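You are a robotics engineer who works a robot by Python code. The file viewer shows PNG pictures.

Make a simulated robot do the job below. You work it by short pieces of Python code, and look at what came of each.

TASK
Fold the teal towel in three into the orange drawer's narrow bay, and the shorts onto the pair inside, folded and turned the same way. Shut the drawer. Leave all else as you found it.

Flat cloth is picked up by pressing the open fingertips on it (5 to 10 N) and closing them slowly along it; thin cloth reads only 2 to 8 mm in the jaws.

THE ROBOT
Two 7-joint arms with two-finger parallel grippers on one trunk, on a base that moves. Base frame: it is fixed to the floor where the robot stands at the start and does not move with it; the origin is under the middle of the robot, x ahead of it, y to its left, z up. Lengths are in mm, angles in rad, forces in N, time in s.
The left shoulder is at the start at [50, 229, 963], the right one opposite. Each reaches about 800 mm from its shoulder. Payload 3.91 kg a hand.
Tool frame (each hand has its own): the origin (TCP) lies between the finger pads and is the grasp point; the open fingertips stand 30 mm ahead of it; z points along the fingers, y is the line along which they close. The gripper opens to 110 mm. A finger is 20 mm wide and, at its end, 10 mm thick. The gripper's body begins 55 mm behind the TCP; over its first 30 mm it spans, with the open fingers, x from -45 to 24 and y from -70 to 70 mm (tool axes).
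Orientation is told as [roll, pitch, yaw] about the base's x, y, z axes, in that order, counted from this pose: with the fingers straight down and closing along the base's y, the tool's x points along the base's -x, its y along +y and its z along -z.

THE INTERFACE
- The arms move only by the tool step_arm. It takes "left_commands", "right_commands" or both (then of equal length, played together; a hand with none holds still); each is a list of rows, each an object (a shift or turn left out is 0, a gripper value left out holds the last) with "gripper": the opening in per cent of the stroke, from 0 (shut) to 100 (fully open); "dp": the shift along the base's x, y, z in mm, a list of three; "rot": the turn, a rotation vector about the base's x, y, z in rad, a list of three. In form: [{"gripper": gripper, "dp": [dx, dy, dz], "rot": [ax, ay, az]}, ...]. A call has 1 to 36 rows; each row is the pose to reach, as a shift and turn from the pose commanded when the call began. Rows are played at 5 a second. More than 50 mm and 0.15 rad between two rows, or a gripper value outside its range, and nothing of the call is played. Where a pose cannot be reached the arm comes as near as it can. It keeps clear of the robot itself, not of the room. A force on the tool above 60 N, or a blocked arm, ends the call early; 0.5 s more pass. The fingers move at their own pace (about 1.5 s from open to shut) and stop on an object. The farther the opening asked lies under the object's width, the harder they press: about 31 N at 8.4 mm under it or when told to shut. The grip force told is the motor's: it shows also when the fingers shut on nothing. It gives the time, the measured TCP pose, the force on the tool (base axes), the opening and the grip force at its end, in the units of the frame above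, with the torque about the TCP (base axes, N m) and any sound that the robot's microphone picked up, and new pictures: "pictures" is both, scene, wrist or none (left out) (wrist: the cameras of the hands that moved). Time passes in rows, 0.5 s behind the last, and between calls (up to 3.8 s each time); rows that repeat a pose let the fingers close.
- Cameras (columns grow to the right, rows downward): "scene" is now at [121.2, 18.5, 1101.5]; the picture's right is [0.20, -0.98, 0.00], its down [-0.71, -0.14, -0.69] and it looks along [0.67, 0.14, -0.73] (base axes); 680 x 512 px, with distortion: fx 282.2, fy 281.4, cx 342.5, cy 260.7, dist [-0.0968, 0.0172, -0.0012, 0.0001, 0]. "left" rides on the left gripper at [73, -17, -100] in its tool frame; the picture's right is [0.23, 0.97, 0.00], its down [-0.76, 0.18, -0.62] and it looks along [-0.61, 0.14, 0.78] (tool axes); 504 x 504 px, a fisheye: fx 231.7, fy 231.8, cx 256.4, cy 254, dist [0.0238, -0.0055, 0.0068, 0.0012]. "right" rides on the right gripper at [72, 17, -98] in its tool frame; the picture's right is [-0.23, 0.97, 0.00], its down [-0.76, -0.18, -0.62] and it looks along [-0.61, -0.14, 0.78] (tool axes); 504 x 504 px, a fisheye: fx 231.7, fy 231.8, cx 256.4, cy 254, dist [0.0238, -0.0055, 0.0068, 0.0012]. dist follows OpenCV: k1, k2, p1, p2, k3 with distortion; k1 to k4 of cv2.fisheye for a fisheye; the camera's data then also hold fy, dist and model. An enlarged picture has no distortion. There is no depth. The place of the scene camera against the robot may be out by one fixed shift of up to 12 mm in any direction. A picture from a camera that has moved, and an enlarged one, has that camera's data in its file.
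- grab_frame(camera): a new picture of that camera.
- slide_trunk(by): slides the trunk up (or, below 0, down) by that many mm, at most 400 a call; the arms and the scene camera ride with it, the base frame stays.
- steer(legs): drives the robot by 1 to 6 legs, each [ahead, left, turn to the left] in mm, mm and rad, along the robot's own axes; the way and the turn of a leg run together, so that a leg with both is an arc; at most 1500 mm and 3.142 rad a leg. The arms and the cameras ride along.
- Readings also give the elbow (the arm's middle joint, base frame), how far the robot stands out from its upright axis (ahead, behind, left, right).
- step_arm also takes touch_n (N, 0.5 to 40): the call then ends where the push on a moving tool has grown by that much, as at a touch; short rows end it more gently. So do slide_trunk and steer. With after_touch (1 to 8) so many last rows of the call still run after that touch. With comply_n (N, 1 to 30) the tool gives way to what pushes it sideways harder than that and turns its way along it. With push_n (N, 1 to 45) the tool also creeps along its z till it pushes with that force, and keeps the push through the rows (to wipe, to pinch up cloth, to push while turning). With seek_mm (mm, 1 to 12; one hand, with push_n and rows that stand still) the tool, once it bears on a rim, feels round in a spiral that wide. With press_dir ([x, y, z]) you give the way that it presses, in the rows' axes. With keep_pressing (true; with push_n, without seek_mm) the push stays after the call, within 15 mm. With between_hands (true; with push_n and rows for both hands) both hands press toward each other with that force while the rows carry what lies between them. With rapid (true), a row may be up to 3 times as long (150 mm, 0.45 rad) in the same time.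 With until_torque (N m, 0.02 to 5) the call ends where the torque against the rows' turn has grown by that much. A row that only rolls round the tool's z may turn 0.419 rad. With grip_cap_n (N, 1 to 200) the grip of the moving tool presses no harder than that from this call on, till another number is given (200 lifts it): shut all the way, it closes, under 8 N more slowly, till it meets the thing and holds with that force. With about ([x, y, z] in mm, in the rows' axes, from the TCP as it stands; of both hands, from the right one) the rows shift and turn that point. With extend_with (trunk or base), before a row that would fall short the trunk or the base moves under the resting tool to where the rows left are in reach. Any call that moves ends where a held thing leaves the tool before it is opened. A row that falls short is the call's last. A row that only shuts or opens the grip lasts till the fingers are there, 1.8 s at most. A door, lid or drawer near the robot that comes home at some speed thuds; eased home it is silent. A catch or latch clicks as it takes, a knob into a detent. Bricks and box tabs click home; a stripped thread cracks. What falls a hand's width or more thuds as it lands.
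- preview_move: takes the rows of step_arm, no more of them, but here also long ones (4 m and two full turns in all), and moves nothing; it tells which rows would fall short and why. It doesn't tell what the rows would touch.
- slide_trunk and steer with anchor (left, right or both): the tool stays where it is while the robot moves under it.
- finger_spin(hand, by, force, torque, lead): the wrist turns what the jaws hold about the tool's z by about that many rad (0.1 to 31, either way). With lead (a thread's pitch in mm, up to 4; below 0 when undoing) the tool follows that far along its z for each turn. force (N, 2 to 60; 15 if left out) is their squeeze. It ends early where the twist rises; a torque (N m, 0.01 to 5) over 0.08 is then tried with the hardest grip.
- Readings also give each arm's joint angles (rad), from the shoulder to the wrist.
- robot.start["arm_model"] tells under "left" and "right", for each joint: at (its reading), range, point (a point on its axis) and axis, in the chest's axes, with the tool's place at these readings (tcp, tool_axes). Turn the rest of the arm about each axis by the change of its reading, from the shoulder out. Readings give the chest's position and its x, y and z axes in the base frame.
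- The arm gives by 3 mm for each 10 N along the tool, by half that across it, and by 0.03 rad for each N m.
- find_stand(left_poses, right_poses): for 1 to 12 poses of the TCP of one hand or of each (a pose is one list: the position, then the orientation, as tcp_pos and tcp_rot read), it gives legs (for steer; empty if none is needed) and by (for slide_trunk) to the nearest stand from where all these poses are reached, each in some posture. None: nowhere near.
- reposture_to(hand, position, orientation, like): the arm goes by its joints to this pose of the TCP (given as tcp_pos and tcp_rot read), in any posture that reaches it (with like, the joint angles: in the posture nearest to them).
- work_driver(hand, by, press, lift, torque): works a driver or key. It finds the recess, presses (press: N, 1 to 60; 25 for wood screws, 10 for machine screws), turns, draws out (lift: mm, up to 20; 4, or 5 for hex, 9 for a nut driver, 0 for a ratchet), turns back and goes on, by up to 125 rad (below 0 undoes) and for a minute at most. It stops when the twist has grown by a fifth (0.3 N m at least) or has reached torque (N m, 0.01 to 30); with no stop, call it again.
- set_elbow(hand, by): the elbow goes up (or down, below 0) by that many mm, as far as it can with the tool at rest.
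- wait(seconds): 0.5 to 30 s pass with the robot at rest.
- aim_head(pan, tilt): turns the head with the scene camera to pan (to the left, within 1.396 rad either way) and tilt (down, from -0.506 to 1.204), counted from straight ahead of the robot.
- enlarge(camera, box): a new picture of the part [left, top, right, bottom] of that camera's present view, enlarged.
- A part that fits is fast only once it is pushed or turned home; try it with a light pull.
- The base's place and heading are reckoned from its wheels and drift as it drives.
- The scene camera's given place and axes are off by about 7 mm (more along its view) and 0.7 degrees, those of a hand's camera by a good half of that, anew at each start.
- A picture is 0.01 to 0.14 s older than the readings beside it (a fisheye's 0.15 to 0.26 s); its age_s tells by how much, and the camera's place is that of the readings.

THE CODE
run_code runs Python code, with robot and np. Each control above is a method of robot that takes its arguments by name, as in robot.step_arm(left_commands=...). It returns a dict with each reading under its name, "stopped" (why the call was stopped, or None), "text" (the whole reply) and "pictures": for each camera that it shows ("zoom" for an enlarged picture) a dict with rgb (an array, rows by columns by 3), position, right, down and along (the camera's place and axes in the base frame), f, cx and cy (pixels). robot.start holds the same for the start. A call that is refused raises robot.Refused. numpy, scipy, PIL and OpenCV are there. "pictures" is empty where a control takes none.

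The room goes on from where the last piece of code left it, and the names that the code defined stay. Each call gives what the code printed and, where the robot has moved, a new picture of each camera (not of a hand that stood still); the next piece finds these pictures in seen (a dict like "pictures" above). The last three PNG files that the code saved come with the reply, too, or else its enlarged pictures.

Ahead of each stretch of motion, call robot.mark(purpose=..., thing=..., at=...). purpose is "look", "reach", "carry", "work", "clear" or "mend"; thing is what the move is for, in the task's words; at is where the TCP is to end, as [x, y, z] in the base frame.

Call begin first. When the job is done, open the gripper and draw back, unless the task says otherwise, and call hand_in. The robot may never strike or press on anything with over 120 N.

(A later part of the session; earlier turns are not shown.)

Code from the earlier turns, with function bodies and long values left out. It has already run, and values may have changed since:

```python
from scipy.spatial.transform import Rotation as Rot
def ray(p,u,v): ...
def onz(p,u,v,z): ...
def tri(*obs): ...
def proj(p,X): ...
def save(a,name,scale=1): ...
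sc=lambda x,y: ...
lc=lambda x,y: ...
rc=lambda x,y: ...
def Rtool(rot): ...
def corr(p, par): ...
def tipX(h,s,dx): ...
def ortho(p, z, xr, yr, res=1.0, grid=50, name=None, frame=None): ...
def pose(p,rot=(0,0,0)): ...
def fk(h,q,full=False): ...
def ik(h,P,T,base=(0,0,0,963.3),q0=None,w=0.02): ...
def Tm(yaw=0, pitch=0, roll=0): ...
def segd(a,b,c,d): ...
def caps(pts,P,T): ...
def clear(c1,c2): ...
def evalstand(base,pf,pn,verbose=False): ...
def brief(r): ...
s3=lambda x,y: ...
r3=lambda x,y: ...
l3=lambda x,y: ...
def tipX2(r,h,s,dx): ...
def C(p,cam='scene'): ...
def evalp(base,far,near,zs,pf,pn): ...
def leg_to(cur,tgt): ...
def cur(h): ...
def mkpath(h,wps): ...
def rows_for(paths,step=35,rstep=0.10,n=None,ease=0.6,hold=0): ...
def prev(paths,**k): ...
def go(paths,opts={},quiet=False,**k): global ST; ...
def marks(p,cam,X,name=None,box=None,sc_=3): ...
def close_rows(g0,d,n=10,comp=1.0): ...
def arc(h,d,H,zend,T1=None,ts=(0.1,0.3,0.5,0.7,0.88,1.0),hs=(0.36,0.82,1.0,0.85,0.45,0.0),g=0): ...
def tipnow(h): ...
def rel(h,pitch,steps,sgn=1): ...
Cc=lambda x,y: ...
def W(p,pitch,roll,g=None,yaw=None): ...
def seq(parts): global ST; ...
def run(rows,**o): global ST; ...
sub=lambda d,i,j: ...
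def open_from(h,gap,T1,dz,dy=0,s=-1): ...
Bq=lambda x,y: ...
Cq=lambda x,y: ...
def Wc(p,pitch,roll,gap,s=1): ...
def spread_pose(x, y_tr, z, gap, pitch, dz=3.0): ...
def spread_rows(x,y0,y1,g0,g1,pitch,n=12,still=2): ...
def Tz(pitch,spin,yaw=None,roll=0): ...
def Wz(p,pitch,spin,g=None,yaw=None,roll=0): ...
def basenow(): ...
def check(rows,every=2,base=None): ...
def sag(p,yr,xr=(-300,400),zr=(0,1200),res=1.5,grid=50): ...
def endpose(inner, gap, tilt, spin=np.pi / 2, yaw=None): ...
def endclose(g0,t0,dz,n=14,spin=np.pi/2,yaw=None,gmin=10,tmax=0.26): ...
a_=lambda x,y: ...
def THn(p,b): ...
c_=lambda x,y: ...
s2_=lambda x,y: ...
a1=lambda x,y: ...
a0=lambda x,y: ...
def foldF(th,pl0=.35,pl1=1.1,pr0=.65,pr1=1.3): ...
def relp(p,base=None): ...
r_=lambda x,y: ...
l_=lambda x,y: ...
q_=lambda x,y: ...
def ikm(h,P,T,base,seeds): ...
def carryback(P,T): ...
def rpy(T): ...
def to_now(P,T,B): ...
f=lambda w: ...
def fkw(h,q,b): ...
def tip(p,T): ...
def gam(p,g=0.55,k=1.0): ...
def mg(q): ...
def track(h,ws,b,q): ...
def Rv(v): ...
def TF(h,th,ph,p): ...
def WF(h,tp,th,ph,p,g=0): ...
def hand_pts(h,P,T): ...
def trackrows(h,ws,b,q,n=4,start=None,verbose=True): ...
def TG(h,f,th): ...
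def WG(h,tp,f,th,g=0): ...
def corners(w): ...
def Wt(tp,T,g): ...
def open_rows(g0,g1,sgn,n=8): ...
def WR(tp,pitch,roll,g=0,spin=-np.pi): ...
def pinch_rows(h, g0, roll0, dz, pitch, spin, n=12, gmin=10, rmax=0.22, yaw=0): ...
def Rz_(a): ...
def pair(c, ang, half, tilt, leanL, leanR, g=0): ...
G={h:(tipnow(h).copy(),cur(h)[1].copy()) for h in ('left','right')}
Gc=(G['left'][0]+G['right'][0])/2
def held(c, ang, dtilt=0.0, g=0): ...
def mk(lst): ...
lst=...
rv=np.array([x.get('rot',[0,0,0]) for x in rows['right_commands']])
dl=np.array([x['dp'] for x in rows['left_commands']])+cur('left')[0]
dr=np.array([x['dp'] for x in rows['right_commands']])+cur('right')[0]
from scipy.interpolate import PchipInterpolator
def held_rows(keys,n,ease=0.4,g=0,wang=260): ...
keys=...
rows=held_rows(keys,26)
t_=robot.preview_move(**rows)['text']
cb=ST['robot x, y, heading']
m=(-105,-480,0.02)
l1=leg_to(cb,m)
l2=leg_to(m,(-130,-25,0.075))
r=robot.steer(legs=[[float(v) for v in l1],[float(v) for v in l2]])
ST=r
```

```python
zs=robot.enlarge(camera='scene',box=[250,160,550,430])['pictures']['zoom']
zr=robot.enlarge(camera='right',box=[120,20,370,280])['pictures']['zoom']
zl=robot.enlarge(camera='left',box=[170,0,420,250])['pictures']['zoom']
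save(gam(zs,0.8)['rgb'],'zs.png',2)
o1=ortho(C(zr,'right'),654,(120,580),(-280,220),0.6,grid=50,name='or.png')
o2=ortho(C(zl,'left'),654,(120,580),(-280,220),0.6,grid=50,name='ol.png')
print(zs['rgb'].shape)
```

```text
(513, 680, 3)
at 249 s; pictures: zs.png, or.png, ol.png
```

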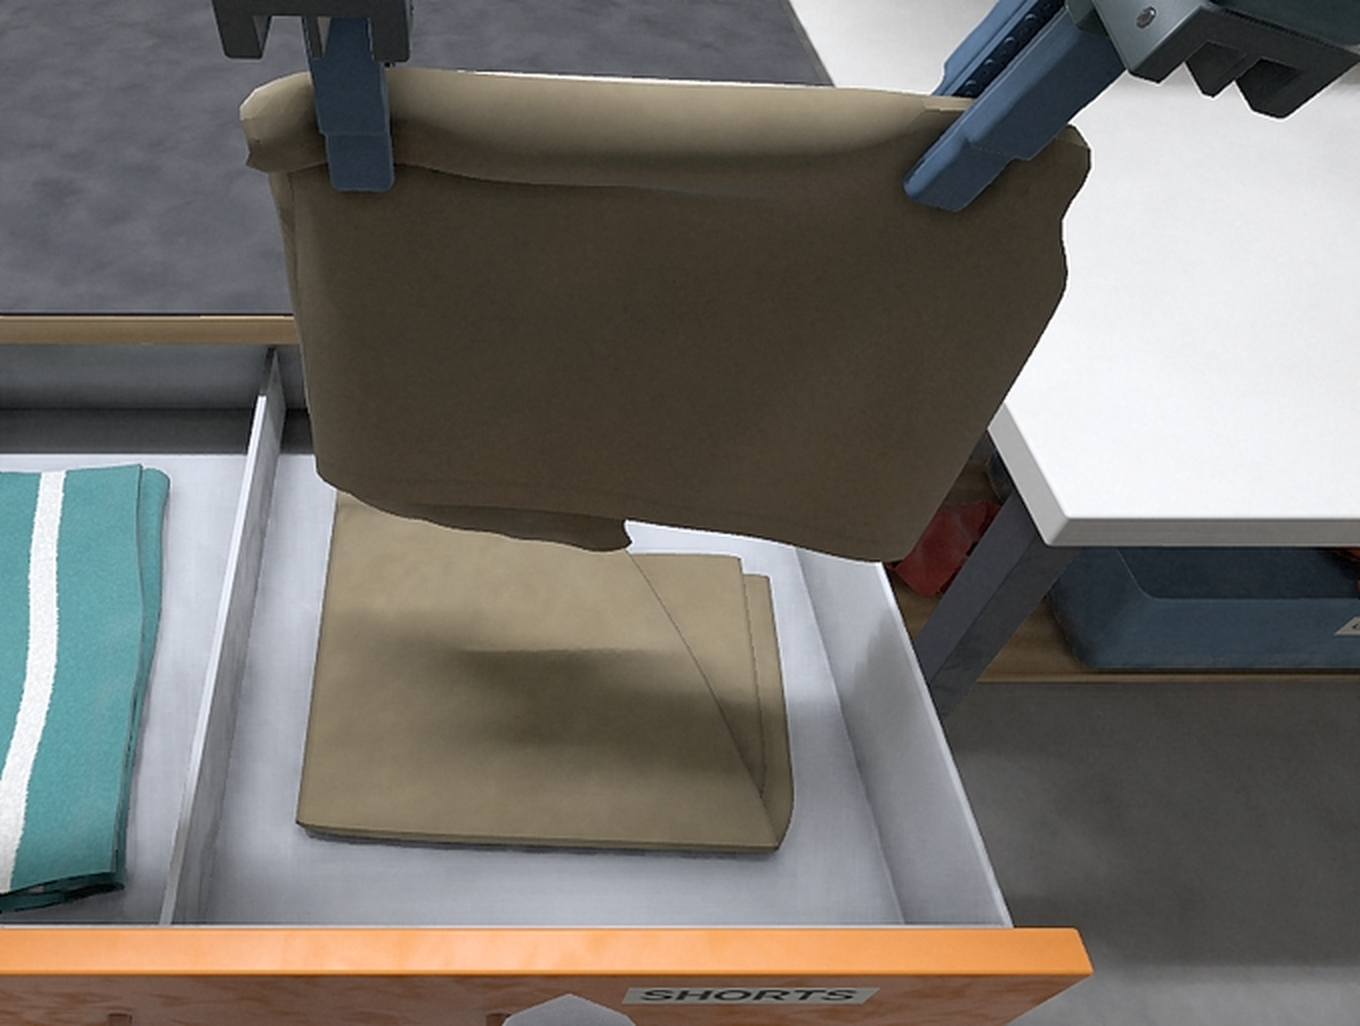

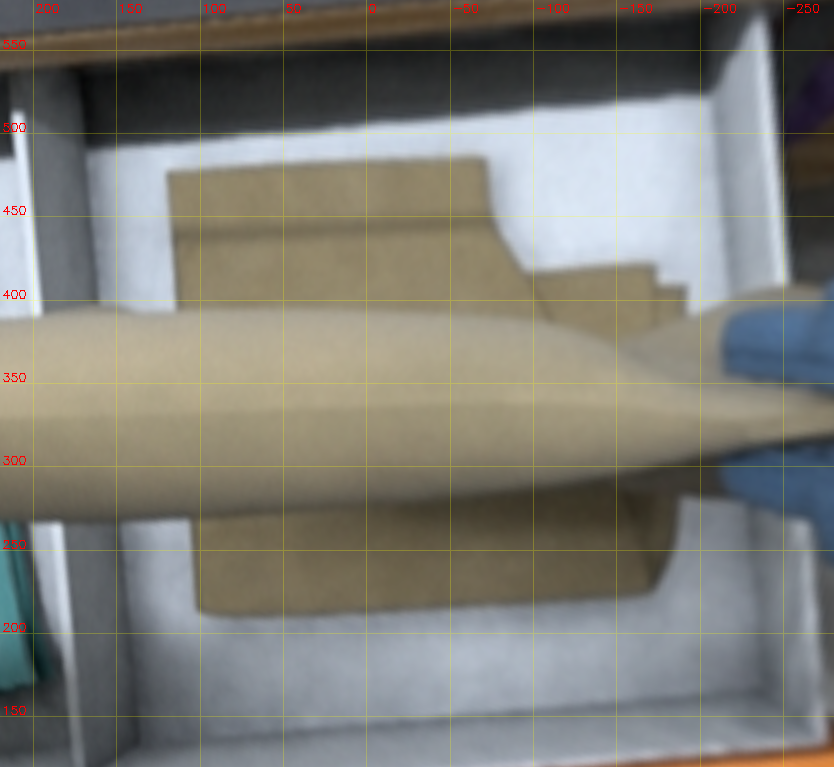

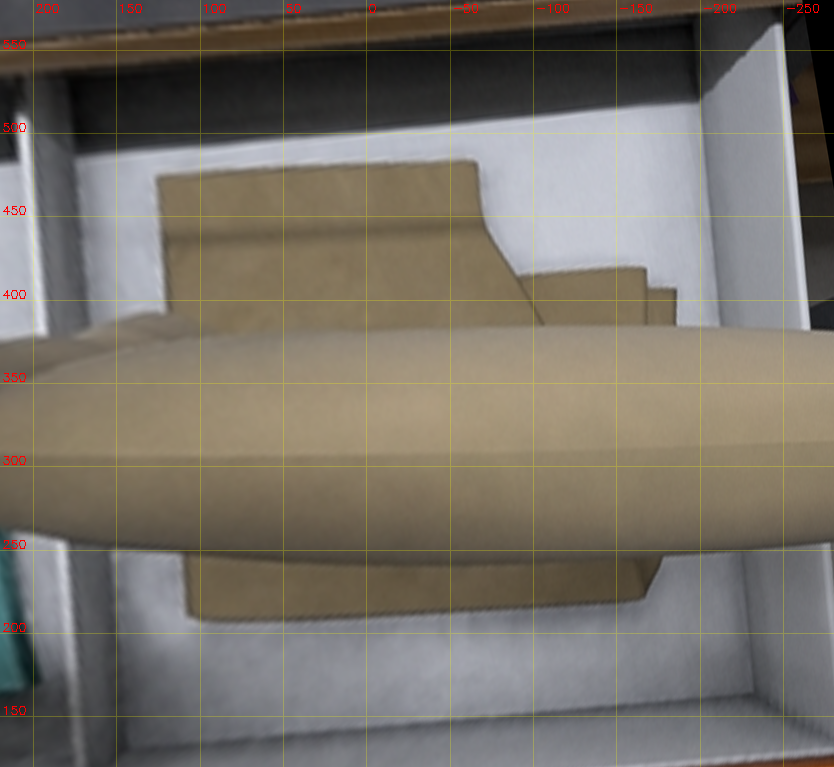

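```python
def know():
    c=(tipnow('left')+tipnow('right'))/2
    R_=cur('left')[1]@G['left'][1].T
    ang=np.arctan2(R_[1,0],R_[0,0]); Rx_=Rz_(-ang)@R_; dt=-np.arctan2(Rx_[2,1],Rx_[1,1])
    return (*c,ang,dt)
k0=know(); print(np.round(k0,3))
keys=[k0,(375,-27,1036,1.615,-0.06),(436,-16,990,1.615,-0.02),(458,-11,935,1.615,0.0),(463,-10,895,1.615,0.0)]
rows=held_rows(keys,14,ease=0.6)
t_=robot.preview_move(**rows)['text']; print(t_)
if 'every row' in t_:
    robot.mark(purpose='carry',thing='shorts',at=[258,-133,705])
    r=run(rows,pictures='both')
    zs=robot.enlarge(camera='scene',box=[260,200,500,400])['pictures']['zoom']
    save(gam(zs,0.8)['rgb'],'zs.png',2)
```

```text
[ 301.025  -40.125 1047.964    1.613   -0.086]
every row is in reach
14 rows
stopped: None
  t 255.9
  left_tcp_pos [452.7, 84.3, 924.9]
  left_tcp_rot [-0.281, 0.004, 1.613]
  left_contact_force [0.2, 0.0, -1.5]
  left_finger_gap 13.3
  left_grip_force 16.2
  left_joint angles [1.588, 0.305, -1.587, 1.285, -1.78, 1.398, -0.604]
  left_elbow [199.1, 306.9, 1109.1]
  right_tcp_pos [457.9, -114.6, 920.6]
  right_tcp_rot [0.288, 0.272, -1.443]
  right_contact_force [0.3, 0.2, -0.7]
  right_finger_gap 8.6
  right_grip_force 16.5
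  right_joint angles [1.491, 0.63, -1.473, 1.468, -1.658, 1.22, -0.752]
  right_elbow [210.0, -393.1, 1085.0]
  robot x, y, heading [-127.7, -23.4, 0.071]
  chest position [-129.7, -21.6, 1104.1]
  > left joints allow a turn about the tool's z of: [2.269, -3.665]
  > right joints allow a turn about the tool's z of: [3.665, -2.269]
at 256 s; pictures: scene, right, left, zs.png
```

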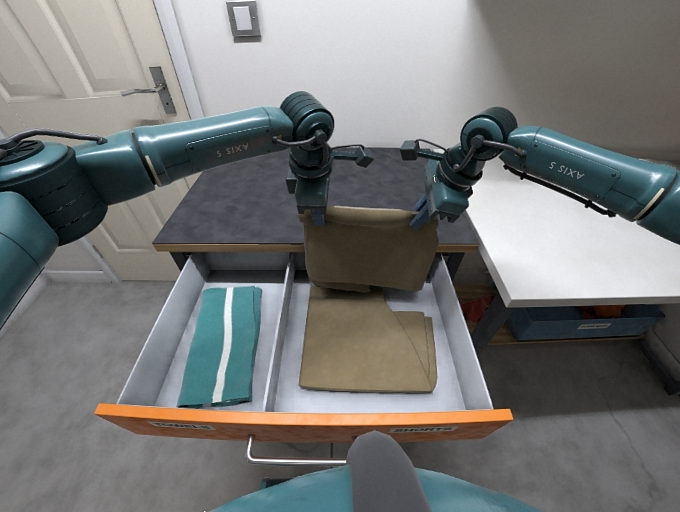

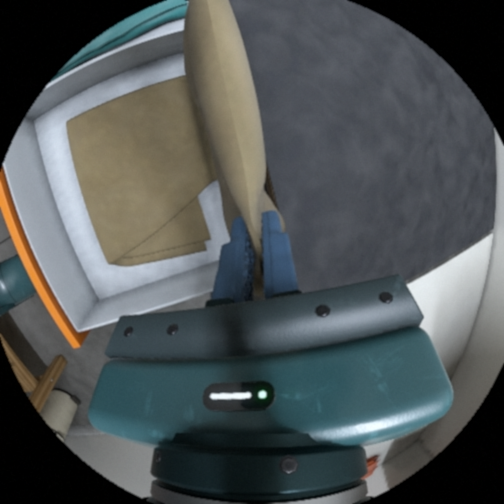

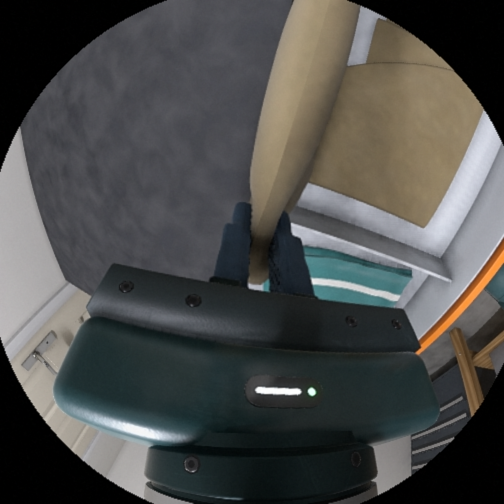

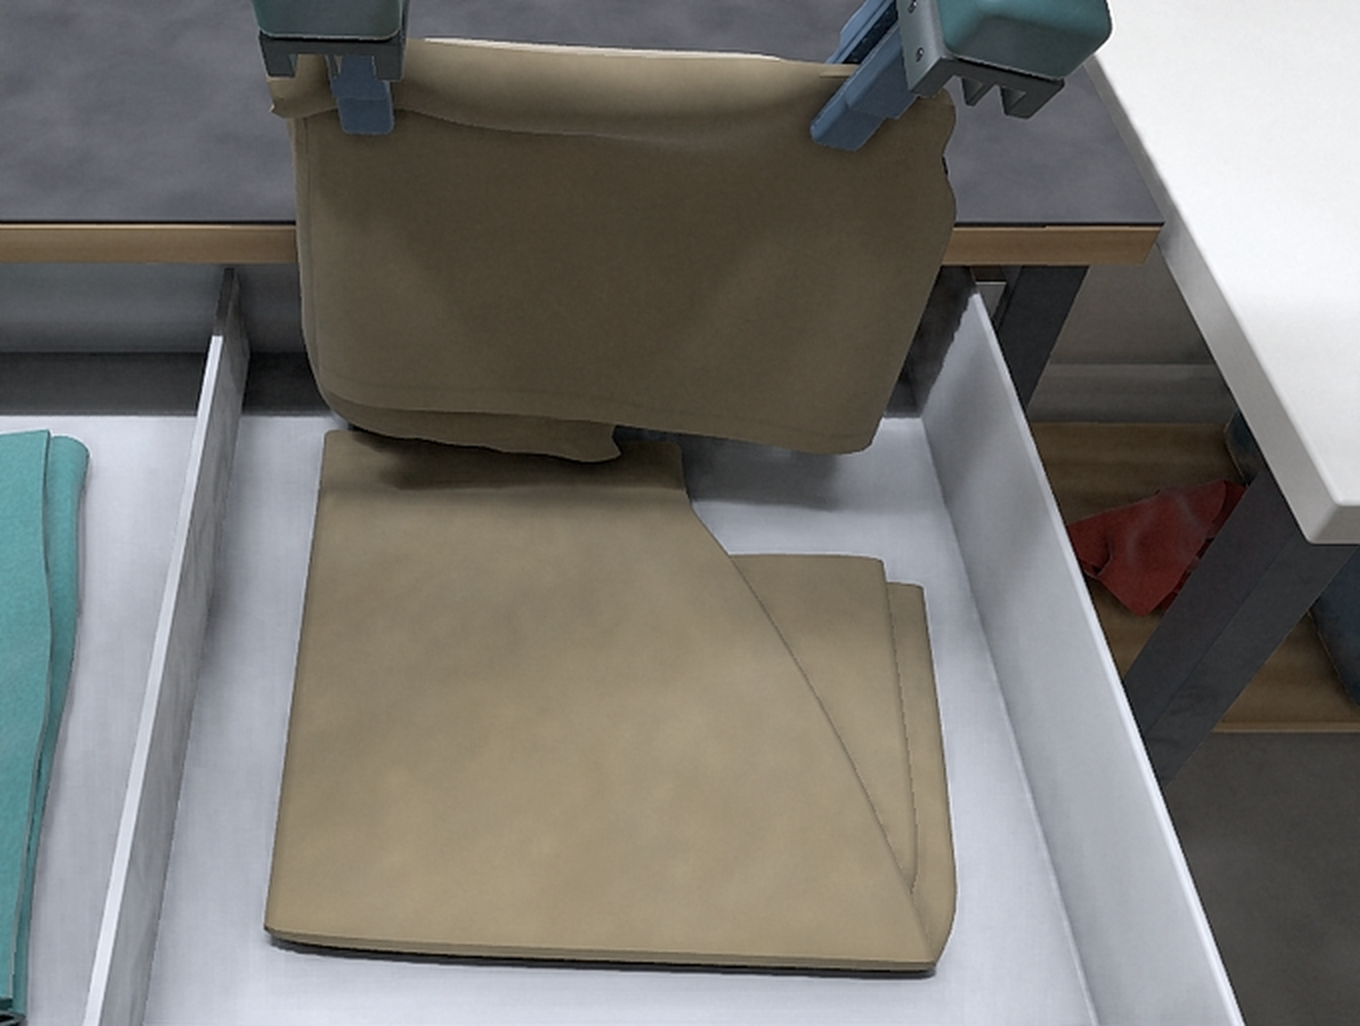

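```python
Z=C(zs)
def onx(p,u,v,x):
    a=onz(p,u,v,700); o=np.array(p['position']); d=a-o; return o+d*(x-o[0])/d[0]
for nm,(u,v) in {'waist R':(618,458),'waist mid':(480,447),'waist L':(335,410),'hem R':(872,450),'hem L':(325,390),'top L':(275,100),'top R':(953,120)}.items():
    print(nm,[onx(Z,u/2,v/2,x).round() for x in (450,465,480)])
for nm,(u,v) in {'nl':(266,928),'nr':(935,963),'fl':(325,432),'fr':(680,447),'leg':(922,586)}.items():
    print(nm,onz(Z,u/2,v/2,654).round())
print('bench',onz(Z,0,111,802).round(),onz(Z,500,112,802).round())
print('wall top',onz(Z,985/2,310/2,750).round(),onz(Z,1240/2,1000/2,750).round())
```

```text
waist R [array([450., -34., 682.]), array([465., -35., 663.]), array([480., -36., 644.])]
waist mid [array([450.,  37., 683.]), array([465.,  38., 664.]), array([480.,  40., 646.])]
waist L [array([450., 111., 705.]), array([465., 115., 687.]), array([480., 119., 669.])]
hem R [array([ 450., -159.,  702.]), array([ 465., -164.,  684.]), array([ 480., -169.,  666.])]
hem L [array([450., 115., 720.]), array([465., 119., 703.]), array([480., 123., 685.])]
top L [array([450., 121., 899.]), array([465., 125., 887.]), array([480., 129., 876.])]
top R [array([ 450., -149.,  907.]), array([ 465., -154.,  895.]), array([ 480., -159.,  884.])]
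nl [213. 105. 654.]
nr [ 223. -168.  654.]
fl [476. 125. 654.]
fr [483. -69. 654.]
leg [ 404. -188.  654.]
bench [471. 268. 802.] [ 511. -205.  802.]
wall top [ 505. -211.  750.] [ 184. -240.  750.]
at 256 s; pictures: none, as the robot has not moved
```

```python
zr=robot.enlarge(camera='right',box=[150,60,330,260])['pictures']['zoom']
zl=robot.enlarge(camera='left',box=[230,20,430,240])['pictures']['zoom']
save(gam(zr,0.7)['rgb'],'zr.png',2); save(gam(zl,0.7)['rgb'],'zl.png',2)
```

```text
at 260 s; pictures: zr.png, zl.png
```

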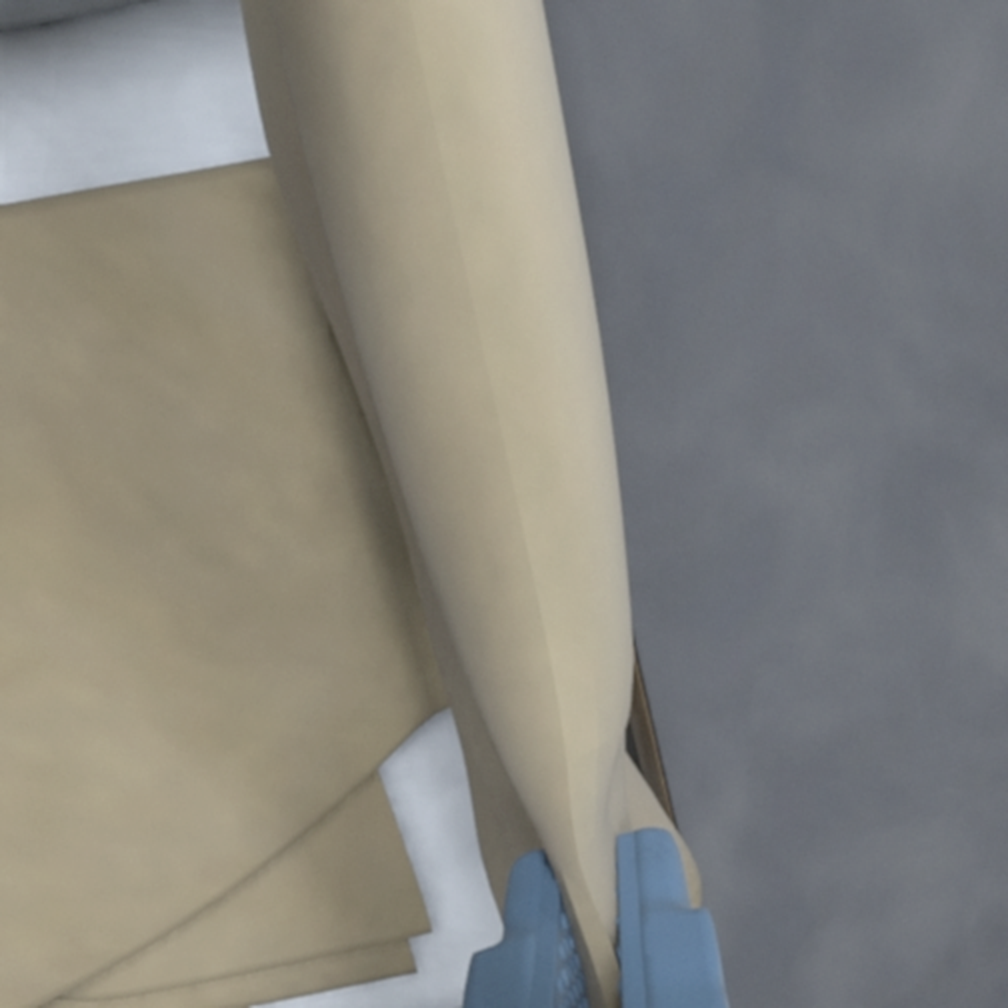

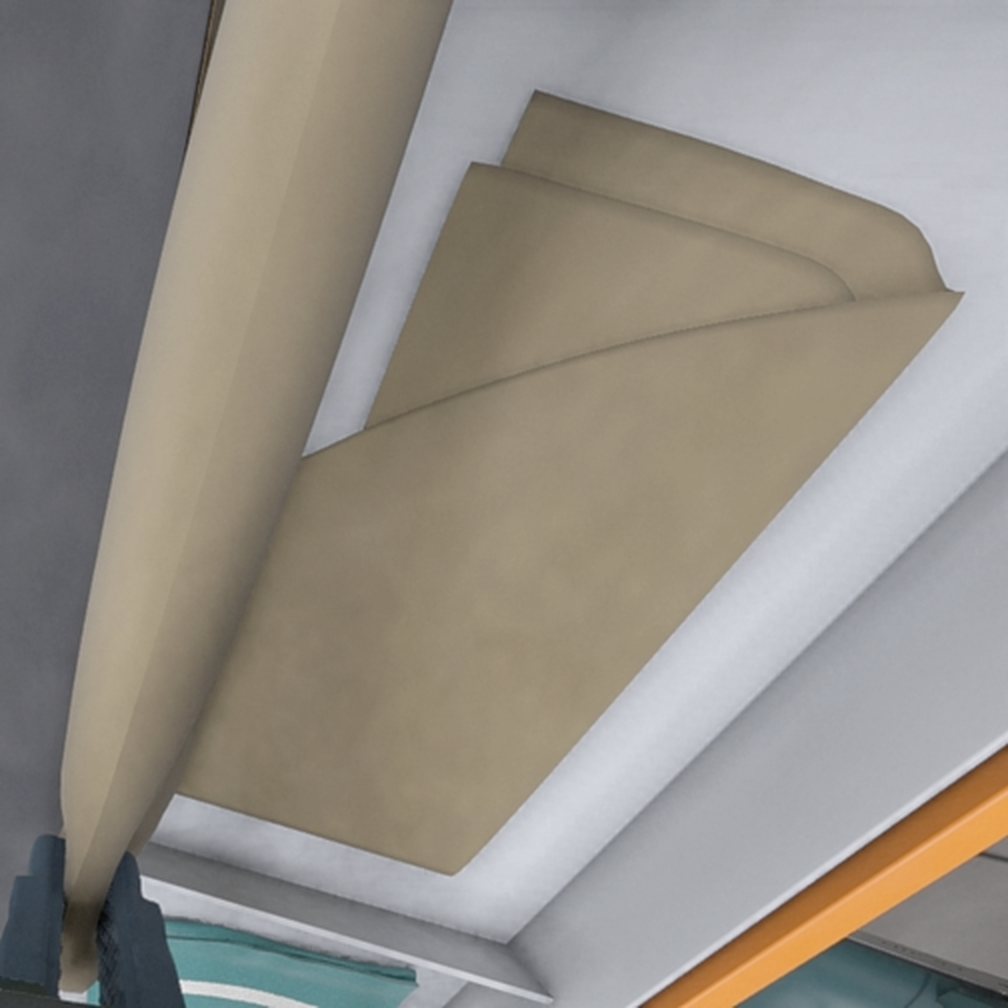

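```python
Zr=C(zr,'right')
for (u,v) in [(335,335),(400,520),(455,715),(480,850),(500,915)]:
    print((u,v),[onz(Zr,u/2,v/2,z_).round() for z_ in (680,710,740)])
for (u,v) in [(400,410),(600,422),(700,437),(850,453)]:
    print('scene',(u,v),[onz(Z,u/2,v/2,z_).round() for z_ in (680,710,740)])
print(tipnow('left'),tipnow('right'))
```

```text
(335, 335) [array([442.,  53., 680.]), array([442.,  43., 710.]), array([441.,  33., 740.])]
(400, 520) [array([450.,  -7., 680.]), array([449., -12., 710.]), array([448., -17., 740.])]
(455, 715) [array([454., -80., 680.]), array([453., -79., 710.]), array([452., -78., 740.])]
(480, 850) [array([ 452., -136.,  680.]), array([ 451., -131.,  710.]), array([ 450., -125.,  740.])]
(500, 915) [array([ 455., -167.,  680.]), array([ 453., -159.,  710.]), array([ 452., -151.,  740.])]
scene (400, 410) [array([474.,  82., 680.]), array([449.,  77., 710.]), array([424.,  73., 740.])]
scene (600, 422) [array([475., -24., 680.]), array([450., -23., 710.]), array([424., -22., 740.])]
scene (700, 437) [array([469., -77., 680.]), array([444., -73., 710.]), array([419., -68., 740.])]
scene (850, 453) [array([ 465., -153.,  680.]), array([ 440., -145.,  710.]), array([ 416., -137.,  740.])]
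[461.017  84.536 896.077] [ 465.367 -105.849  892.893]
at 260 s; pictures: none, as the robot has not moved
```

```python
k0=know()
keys=[k0,(465,-10,884,1.615,0.06),(447,-11,864,1.615,0.18),(424,-13,840,1.615,0.28),(384,-16,806,1.615,0.34)]
rows=held_rows(keys,11,ease=0.4)
t_=robot.preview_move(**rows)['text']; print(t_)
if 'every row' in t_:
    r=run(rows,pictures='both')
    zs=robot.enlarge(camera='scene',box=[260,220,500,400])['pictures']['zoom']
    save(gam(zs,0.7)['rgb'],'zs.png',2)
```

```text
every row is in reach
11 rows
stopped: None
  t 266.6
  left_tcp_pos [364.2, 79.0, 831.5]
  left_tcp_rot [-0.619, 0.005, 1.617]
  left_contact_force [0.2, -0.2, -0.8]
  left_finger_gap 12.7
  left_grip_force 18.0
  left_joint angles [1.422, 0.476, -1.784, 1.873, -2.424, 1.288, 0.003]
  left_elbow [173.9, 356.1, 1058.0]
  right_tcp_pos [369.3, -120.2, 829.3]
  right_tcp_rot [0.644, 0.22, -1.356]
  right_contact_force [0.7, 0.1, -0.5]
  right_finger_gap 8.3
  right_grip_force 15.6
  right_joint angles [1.225, 0.86, -1.592, 2.019, -2.45, 0.969, -0.239]
  right_elbow [157.1, -453.1, 1029.9]
  robot x, y, heading [-127.7, -23.4, 0.071]
  chest position [-129.9, -21.5, 1104.1]
  > left joints allow a turn about the tool's z of: [3.491, -3.491]
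  > right joints allow a turn about the tool's z of: [4.189, -3.491]
at 267 s; pictures: scene, right, left, zs.png
```

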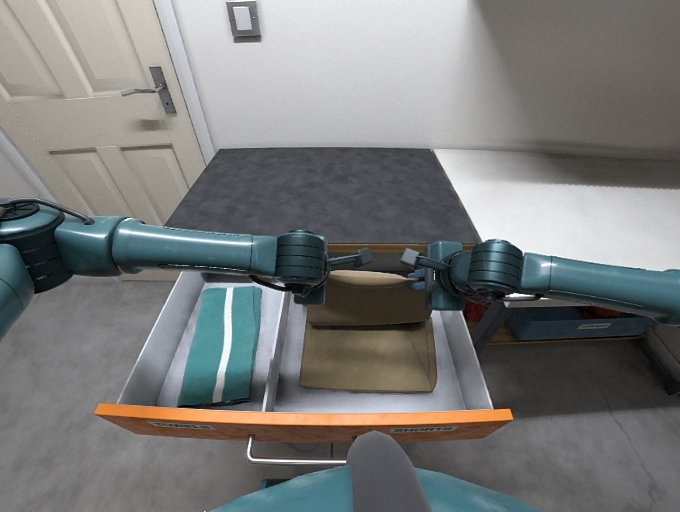

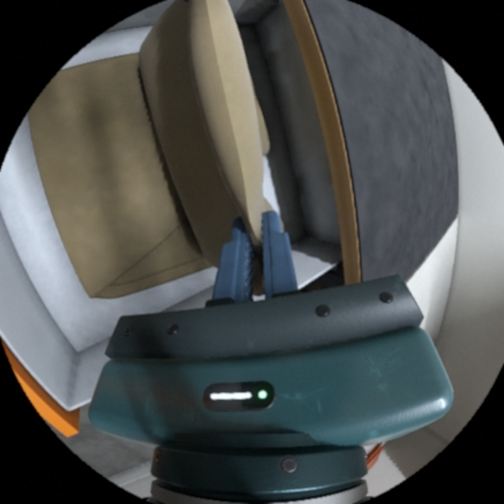

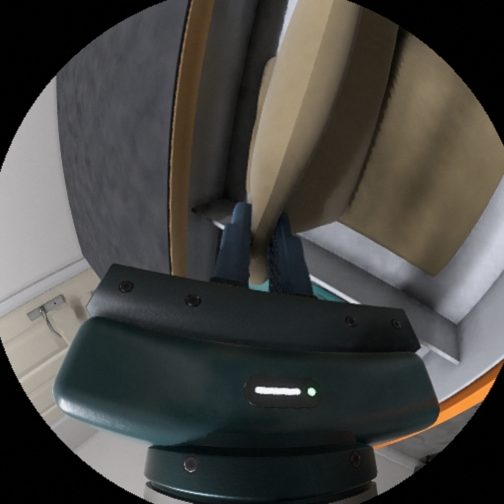

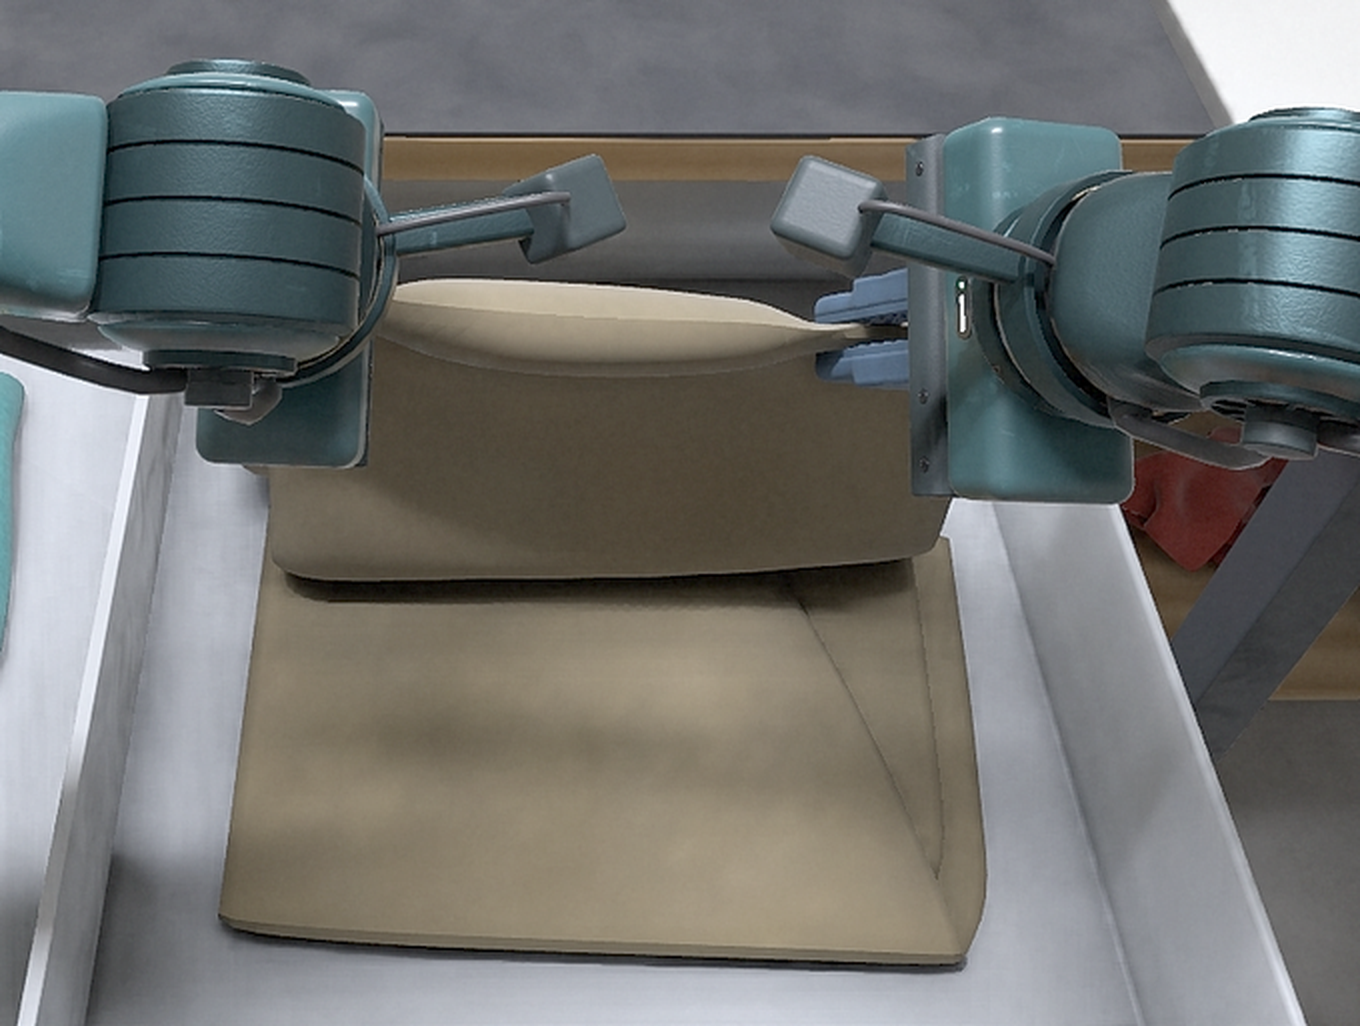

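```python
zr=robot.enlarge(camera='right',box=[90,20,330,300])['pictures']['zoom']
zl=robot.enlarge(camera='left',box=[230,20,450,260])['pictures']['zoom']
z2=robot.enlarge(camera='scene',box=[295,290,445,350])['pictures']['zoom']
save(gam(zr,0.55)['rgb'],'zr.png',2); save(gam(zl,0.55)['rgb'],'zl.png',2); save(gam(z2,0.55)['rgb'],'z2.png',2)
```

```text
at 267 s; pictures: zr.png, zl.png, z2.png
```

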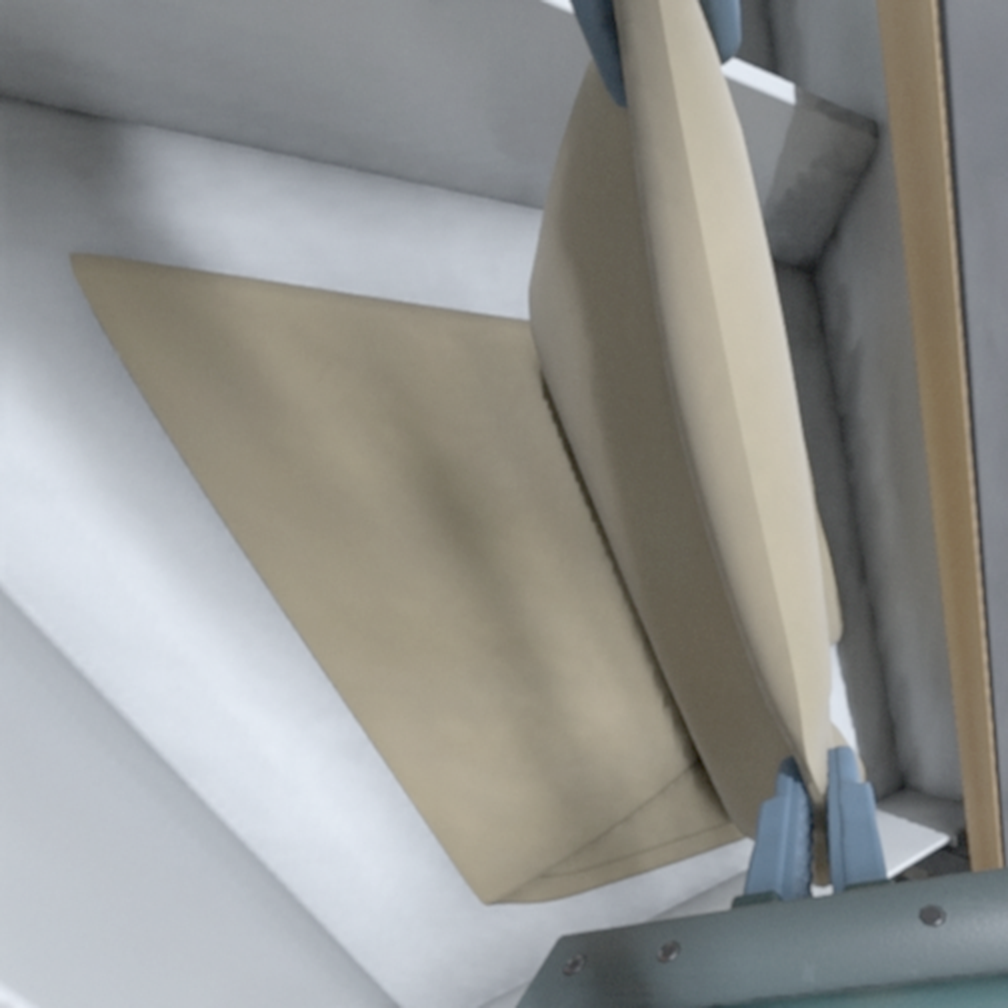

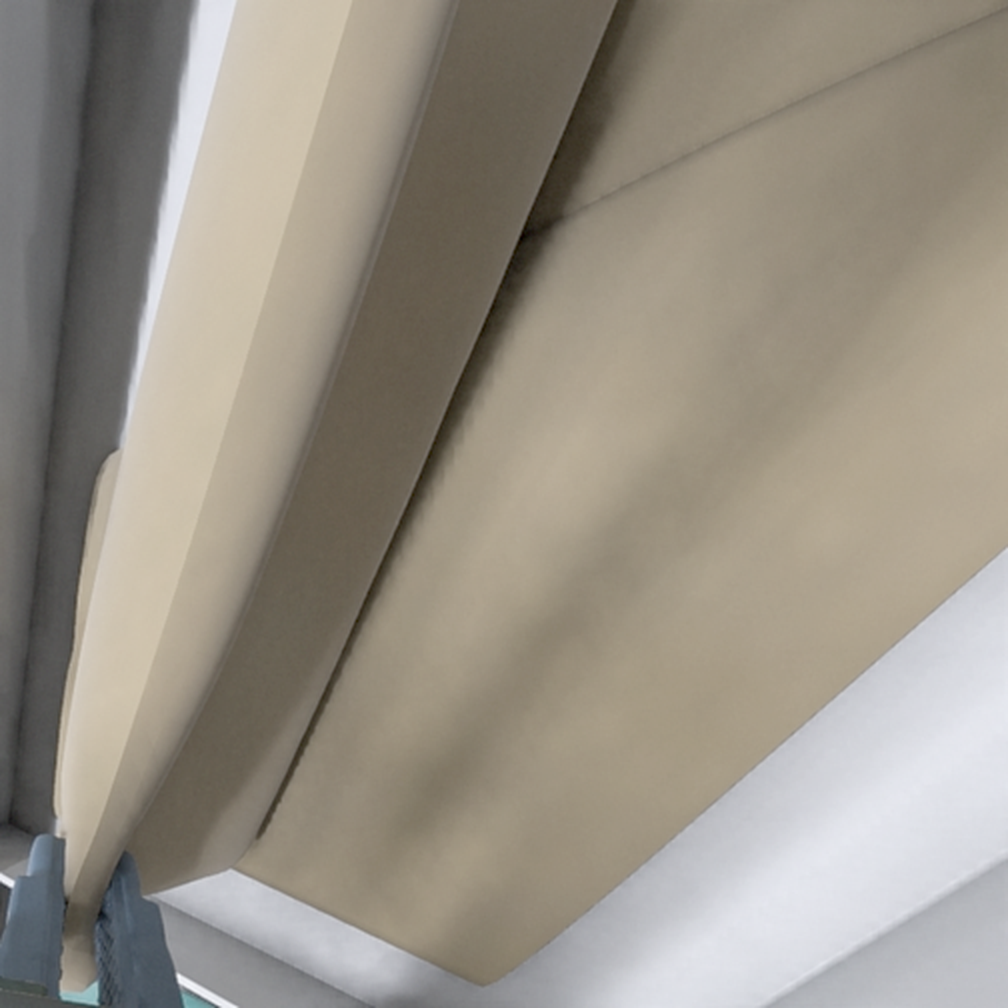

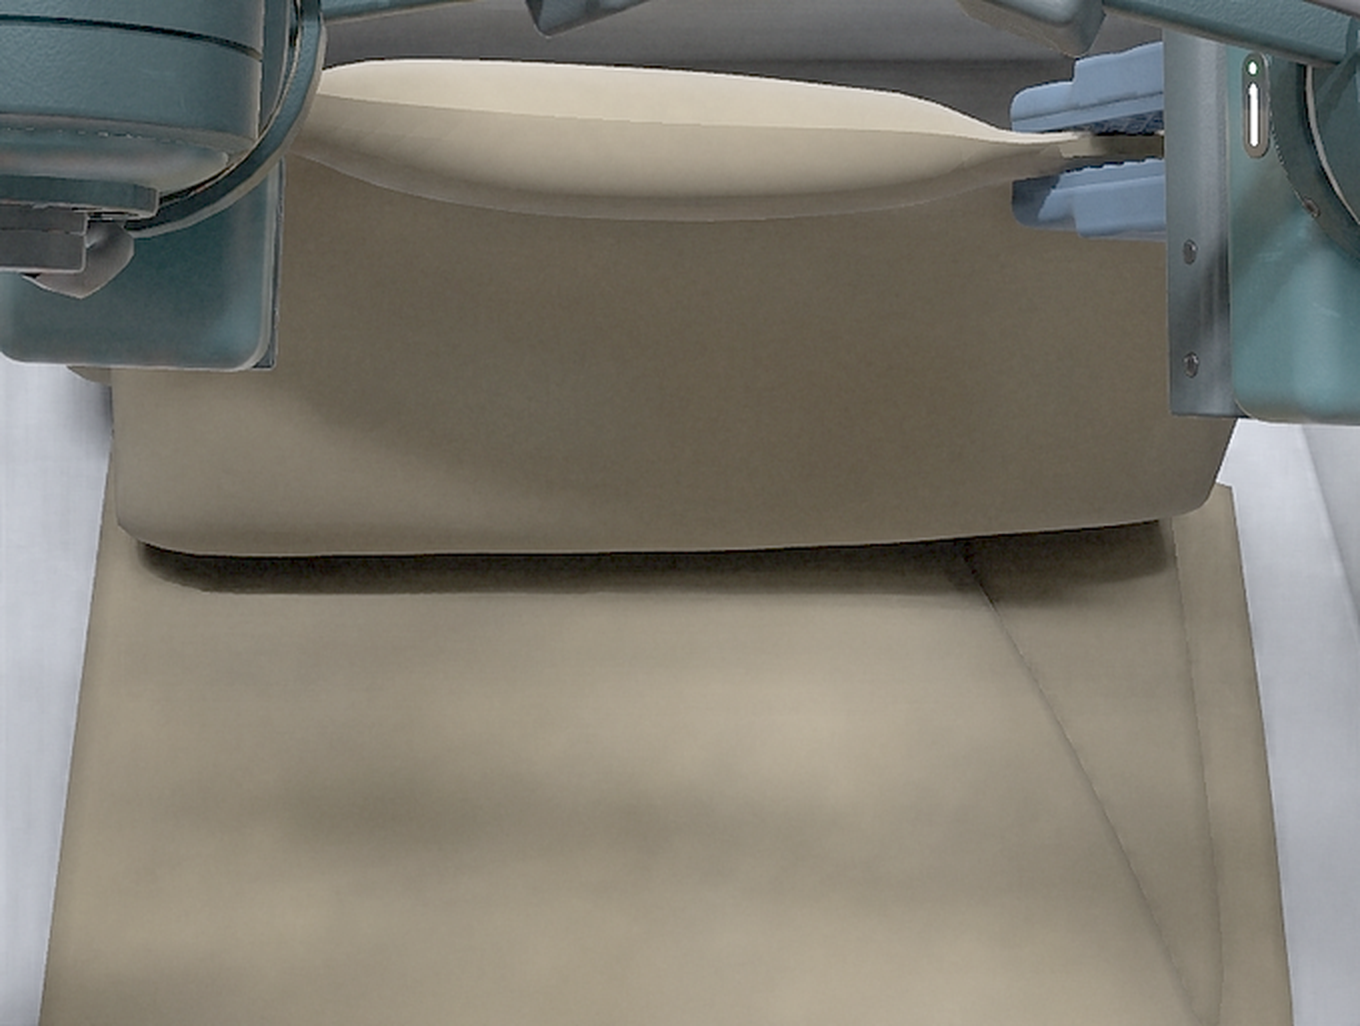

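```python
Zr=C(zr,'right');Zl=C(zl,'left');Z2=C(z2)
print('waistband',onz(Zl,105/2,458/2,668).round(),onz(Zl,58/2,800/2,675).round(),onz(Zr,840/2,635/2,668).round())
for z_ in (670,690):
    print('belly',z_,onz(Z2,200/2,555/2,z_).round(),onz(Z2,700/2,552/2,z_).round(),onz(Z2,1170/2,518/2,z_).round(),'|',onz(Zr,560/2,410/2,z_).round(),onz(Zr,720/2,800/2,z_).round(),'|',onz(Zl,265/2,830/2,z_).round(),onz(Zl,600/2,40/2,z_).round())
print('ref',onz(Zr,72/2,255/2,654).round(),onz(Zr,487/2,903/2,654).round(),onz(Zl,487/2,985/2,654).round())
```

```text
waistband [507. -42. 668.] [479. 127. 675.] [505. -52. 668.]
belly 670 [349.  86. 670.] [361. -43. 670.] [ 382. -165.  670.] | [352.  68. 670.] [ 377. -150.  670.] | [347.  83. 670.] [ 378. -138.  670.]
belly 690 [337.  83. 690.] [349. -41. 690.] [ 369. -160.  690.] | [349.  57. 690.] [ 372. -144.  690.] | [345.  77. 690.] [ 374. -127.  690.]
ref [214. 102. 654.] [ 226. -171.  654.] [211. 107. 654.]
at 267 s; pictures: none, as the robot has not moved
```

```python
k0=know()
keys=[k0,(335,-20,764,1.62,0.22),(286,-24,720,1.62,0.0),(256,-27,694,1.62,-0.14)]
rows=held_rows(keys,12,ease=0.5)
t_=robot.preview_move(**rows)['text']; print(t_)
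w=held(keys[-1][:3],*keys[-1][3:])
for h in w:
    pts=hand_pts(h,w[h][0],w[h][1]); print(h,pts[pts[:,2]<785].round().tolist())
if 'every row' in t_:
    r=run(rows,pictures='both')
    zs=robot.enlarge(camera='scene',box=[260,250,500,430])['pictures']['zoom']
    save(gam(zs,0.7)['rgb'],'zs.png',2)
```

```text
every row is in reach
left [[171.0, 89.0, 769.0], [173.0, 41.0, 769.0], [258.0, 129.0, 782.0], [219.0, 127.0, 776.0]]
right [[181.0, -173.0, 758.0], [320.0, -166.0, 777.0], [177.0, -127.0, 771.0], [234.0, -205.0, 755.0], [274.0, -203.0, 760.0]]
12 rows
stopped: None
  t 269.9
  left_tcp_pos [249.2, 68.5, 725.1]
  left_tcp_rot [-0.143, 0.002, 1.616]
  left_contact_force [0.5, 0.3, -0.5]
  left_finger_gap 12.7
  left_grip_force 17.8
  left_joint angles [1.241, 0.45, -1.833, 1.854, -2.136, 1.271, -0.051]
  left_elbow [163.9, 346.9, 1006.1]
  right_tcp_pos [255.3, -130.5, 722.0]
  right_tcp_rot [0.145, 0.274, -1.475]
  right_contact_force [0.9, 0.5, -0.2]
  right_finger_gap 8.3
  right_grip_force 16.0
  right_joint angles [1.11, 0.859, -1.728, 1.998, -2.131, 0.951, -0.302]
  right_elbow [145.9, -453.0, 1004.9]
  robot x, y, heading [-127.7, -23.4, 0.071]
  chest position [-129.9, -21.5, 1104.5]
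  > left joints allow a turn about the tool's z of: [3.142, -3.665]
  > right joints allow a turn about the tool's z of: [4.363, -3.142]
at 270 s; pictures: scene, right, left, zs.png
```

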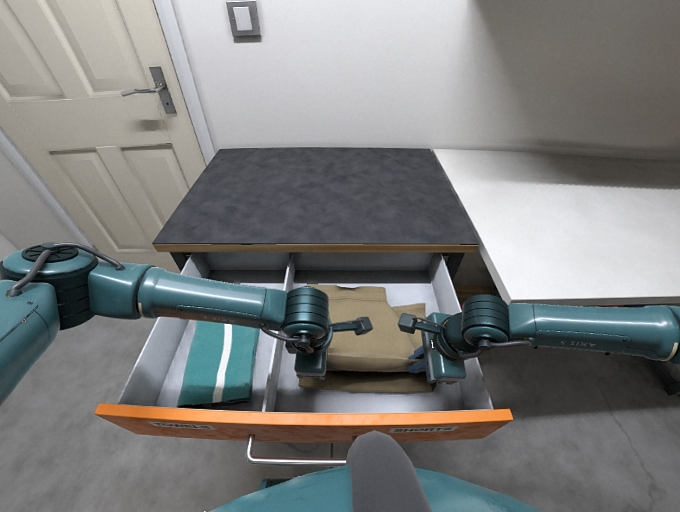

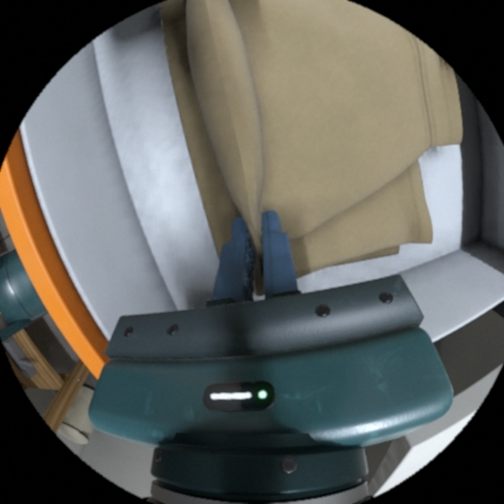

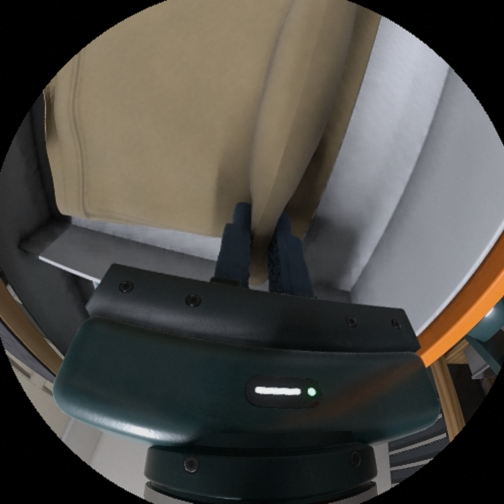

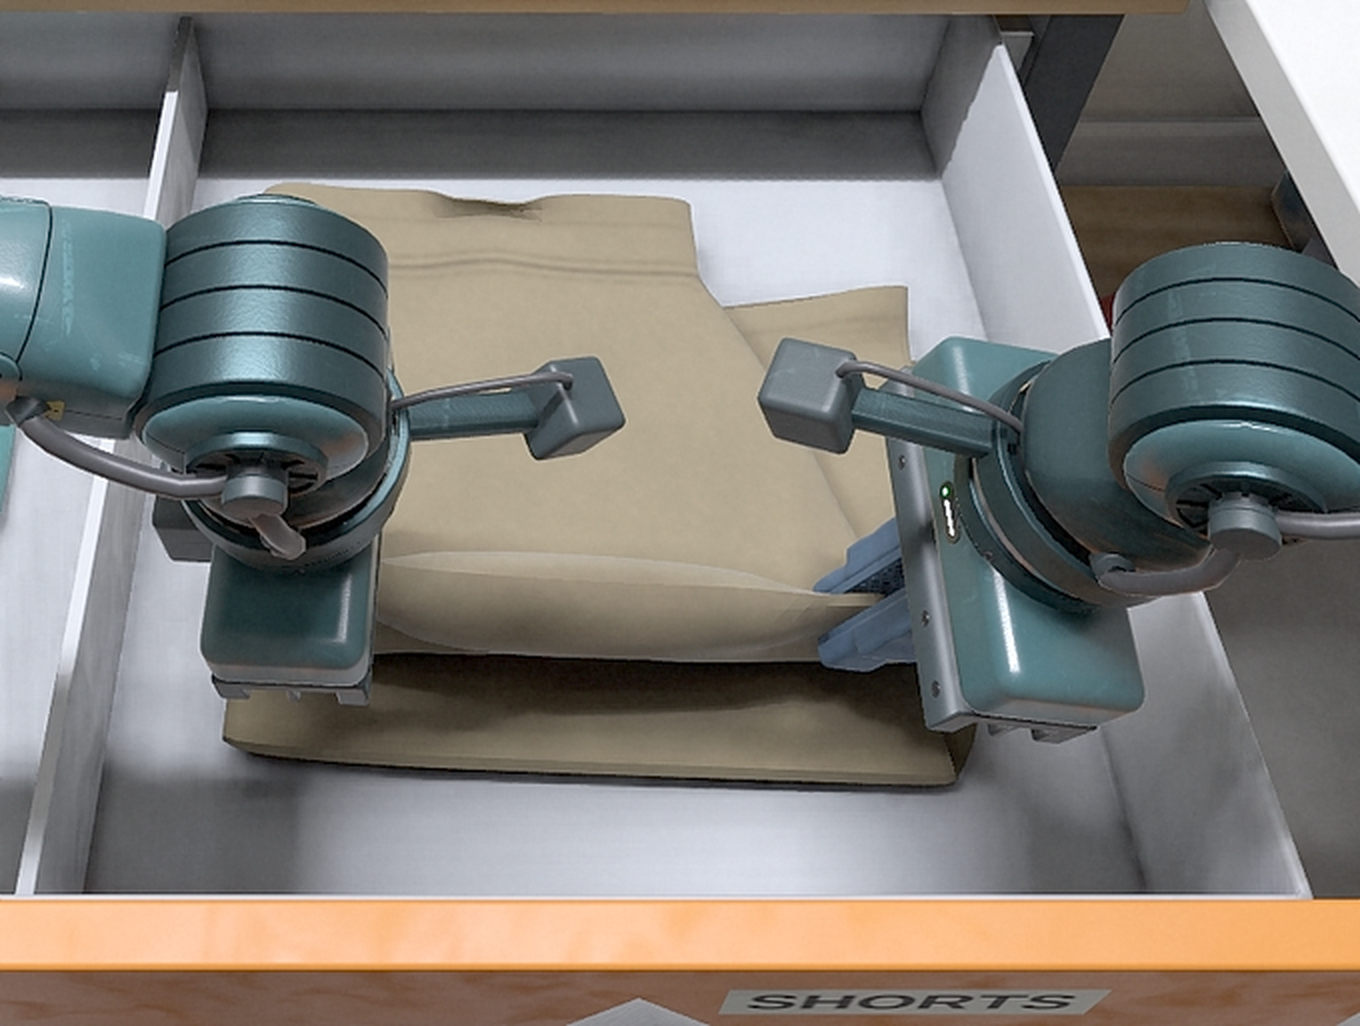

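```python
o=ortho(gam(C(zs),0.7),666,(150,560),(-260,200),0.5,grid=50,name='o.png')
pr=seen['right'] if 'right' in seen else None
zr=robot.enlarge(camera='right',box=[130,20,480,330])['pictures']['zoom']
zl=robot.enlarge(camera='left',box=[40,20,400,320])['pictures']['zoom']
o1=ortho(gam(C(zr,'right'),0.7),666,(150,560),(-260,200),0.5,grid=50,name='or.png')
o2=ortho(gam(C(zl,'left'),0.7),666,(150,560),(-260,200),0.5,grid=50,name='ol.png')
```

```text
at 274 s; pictures: o.png, or.png, ol.png
```

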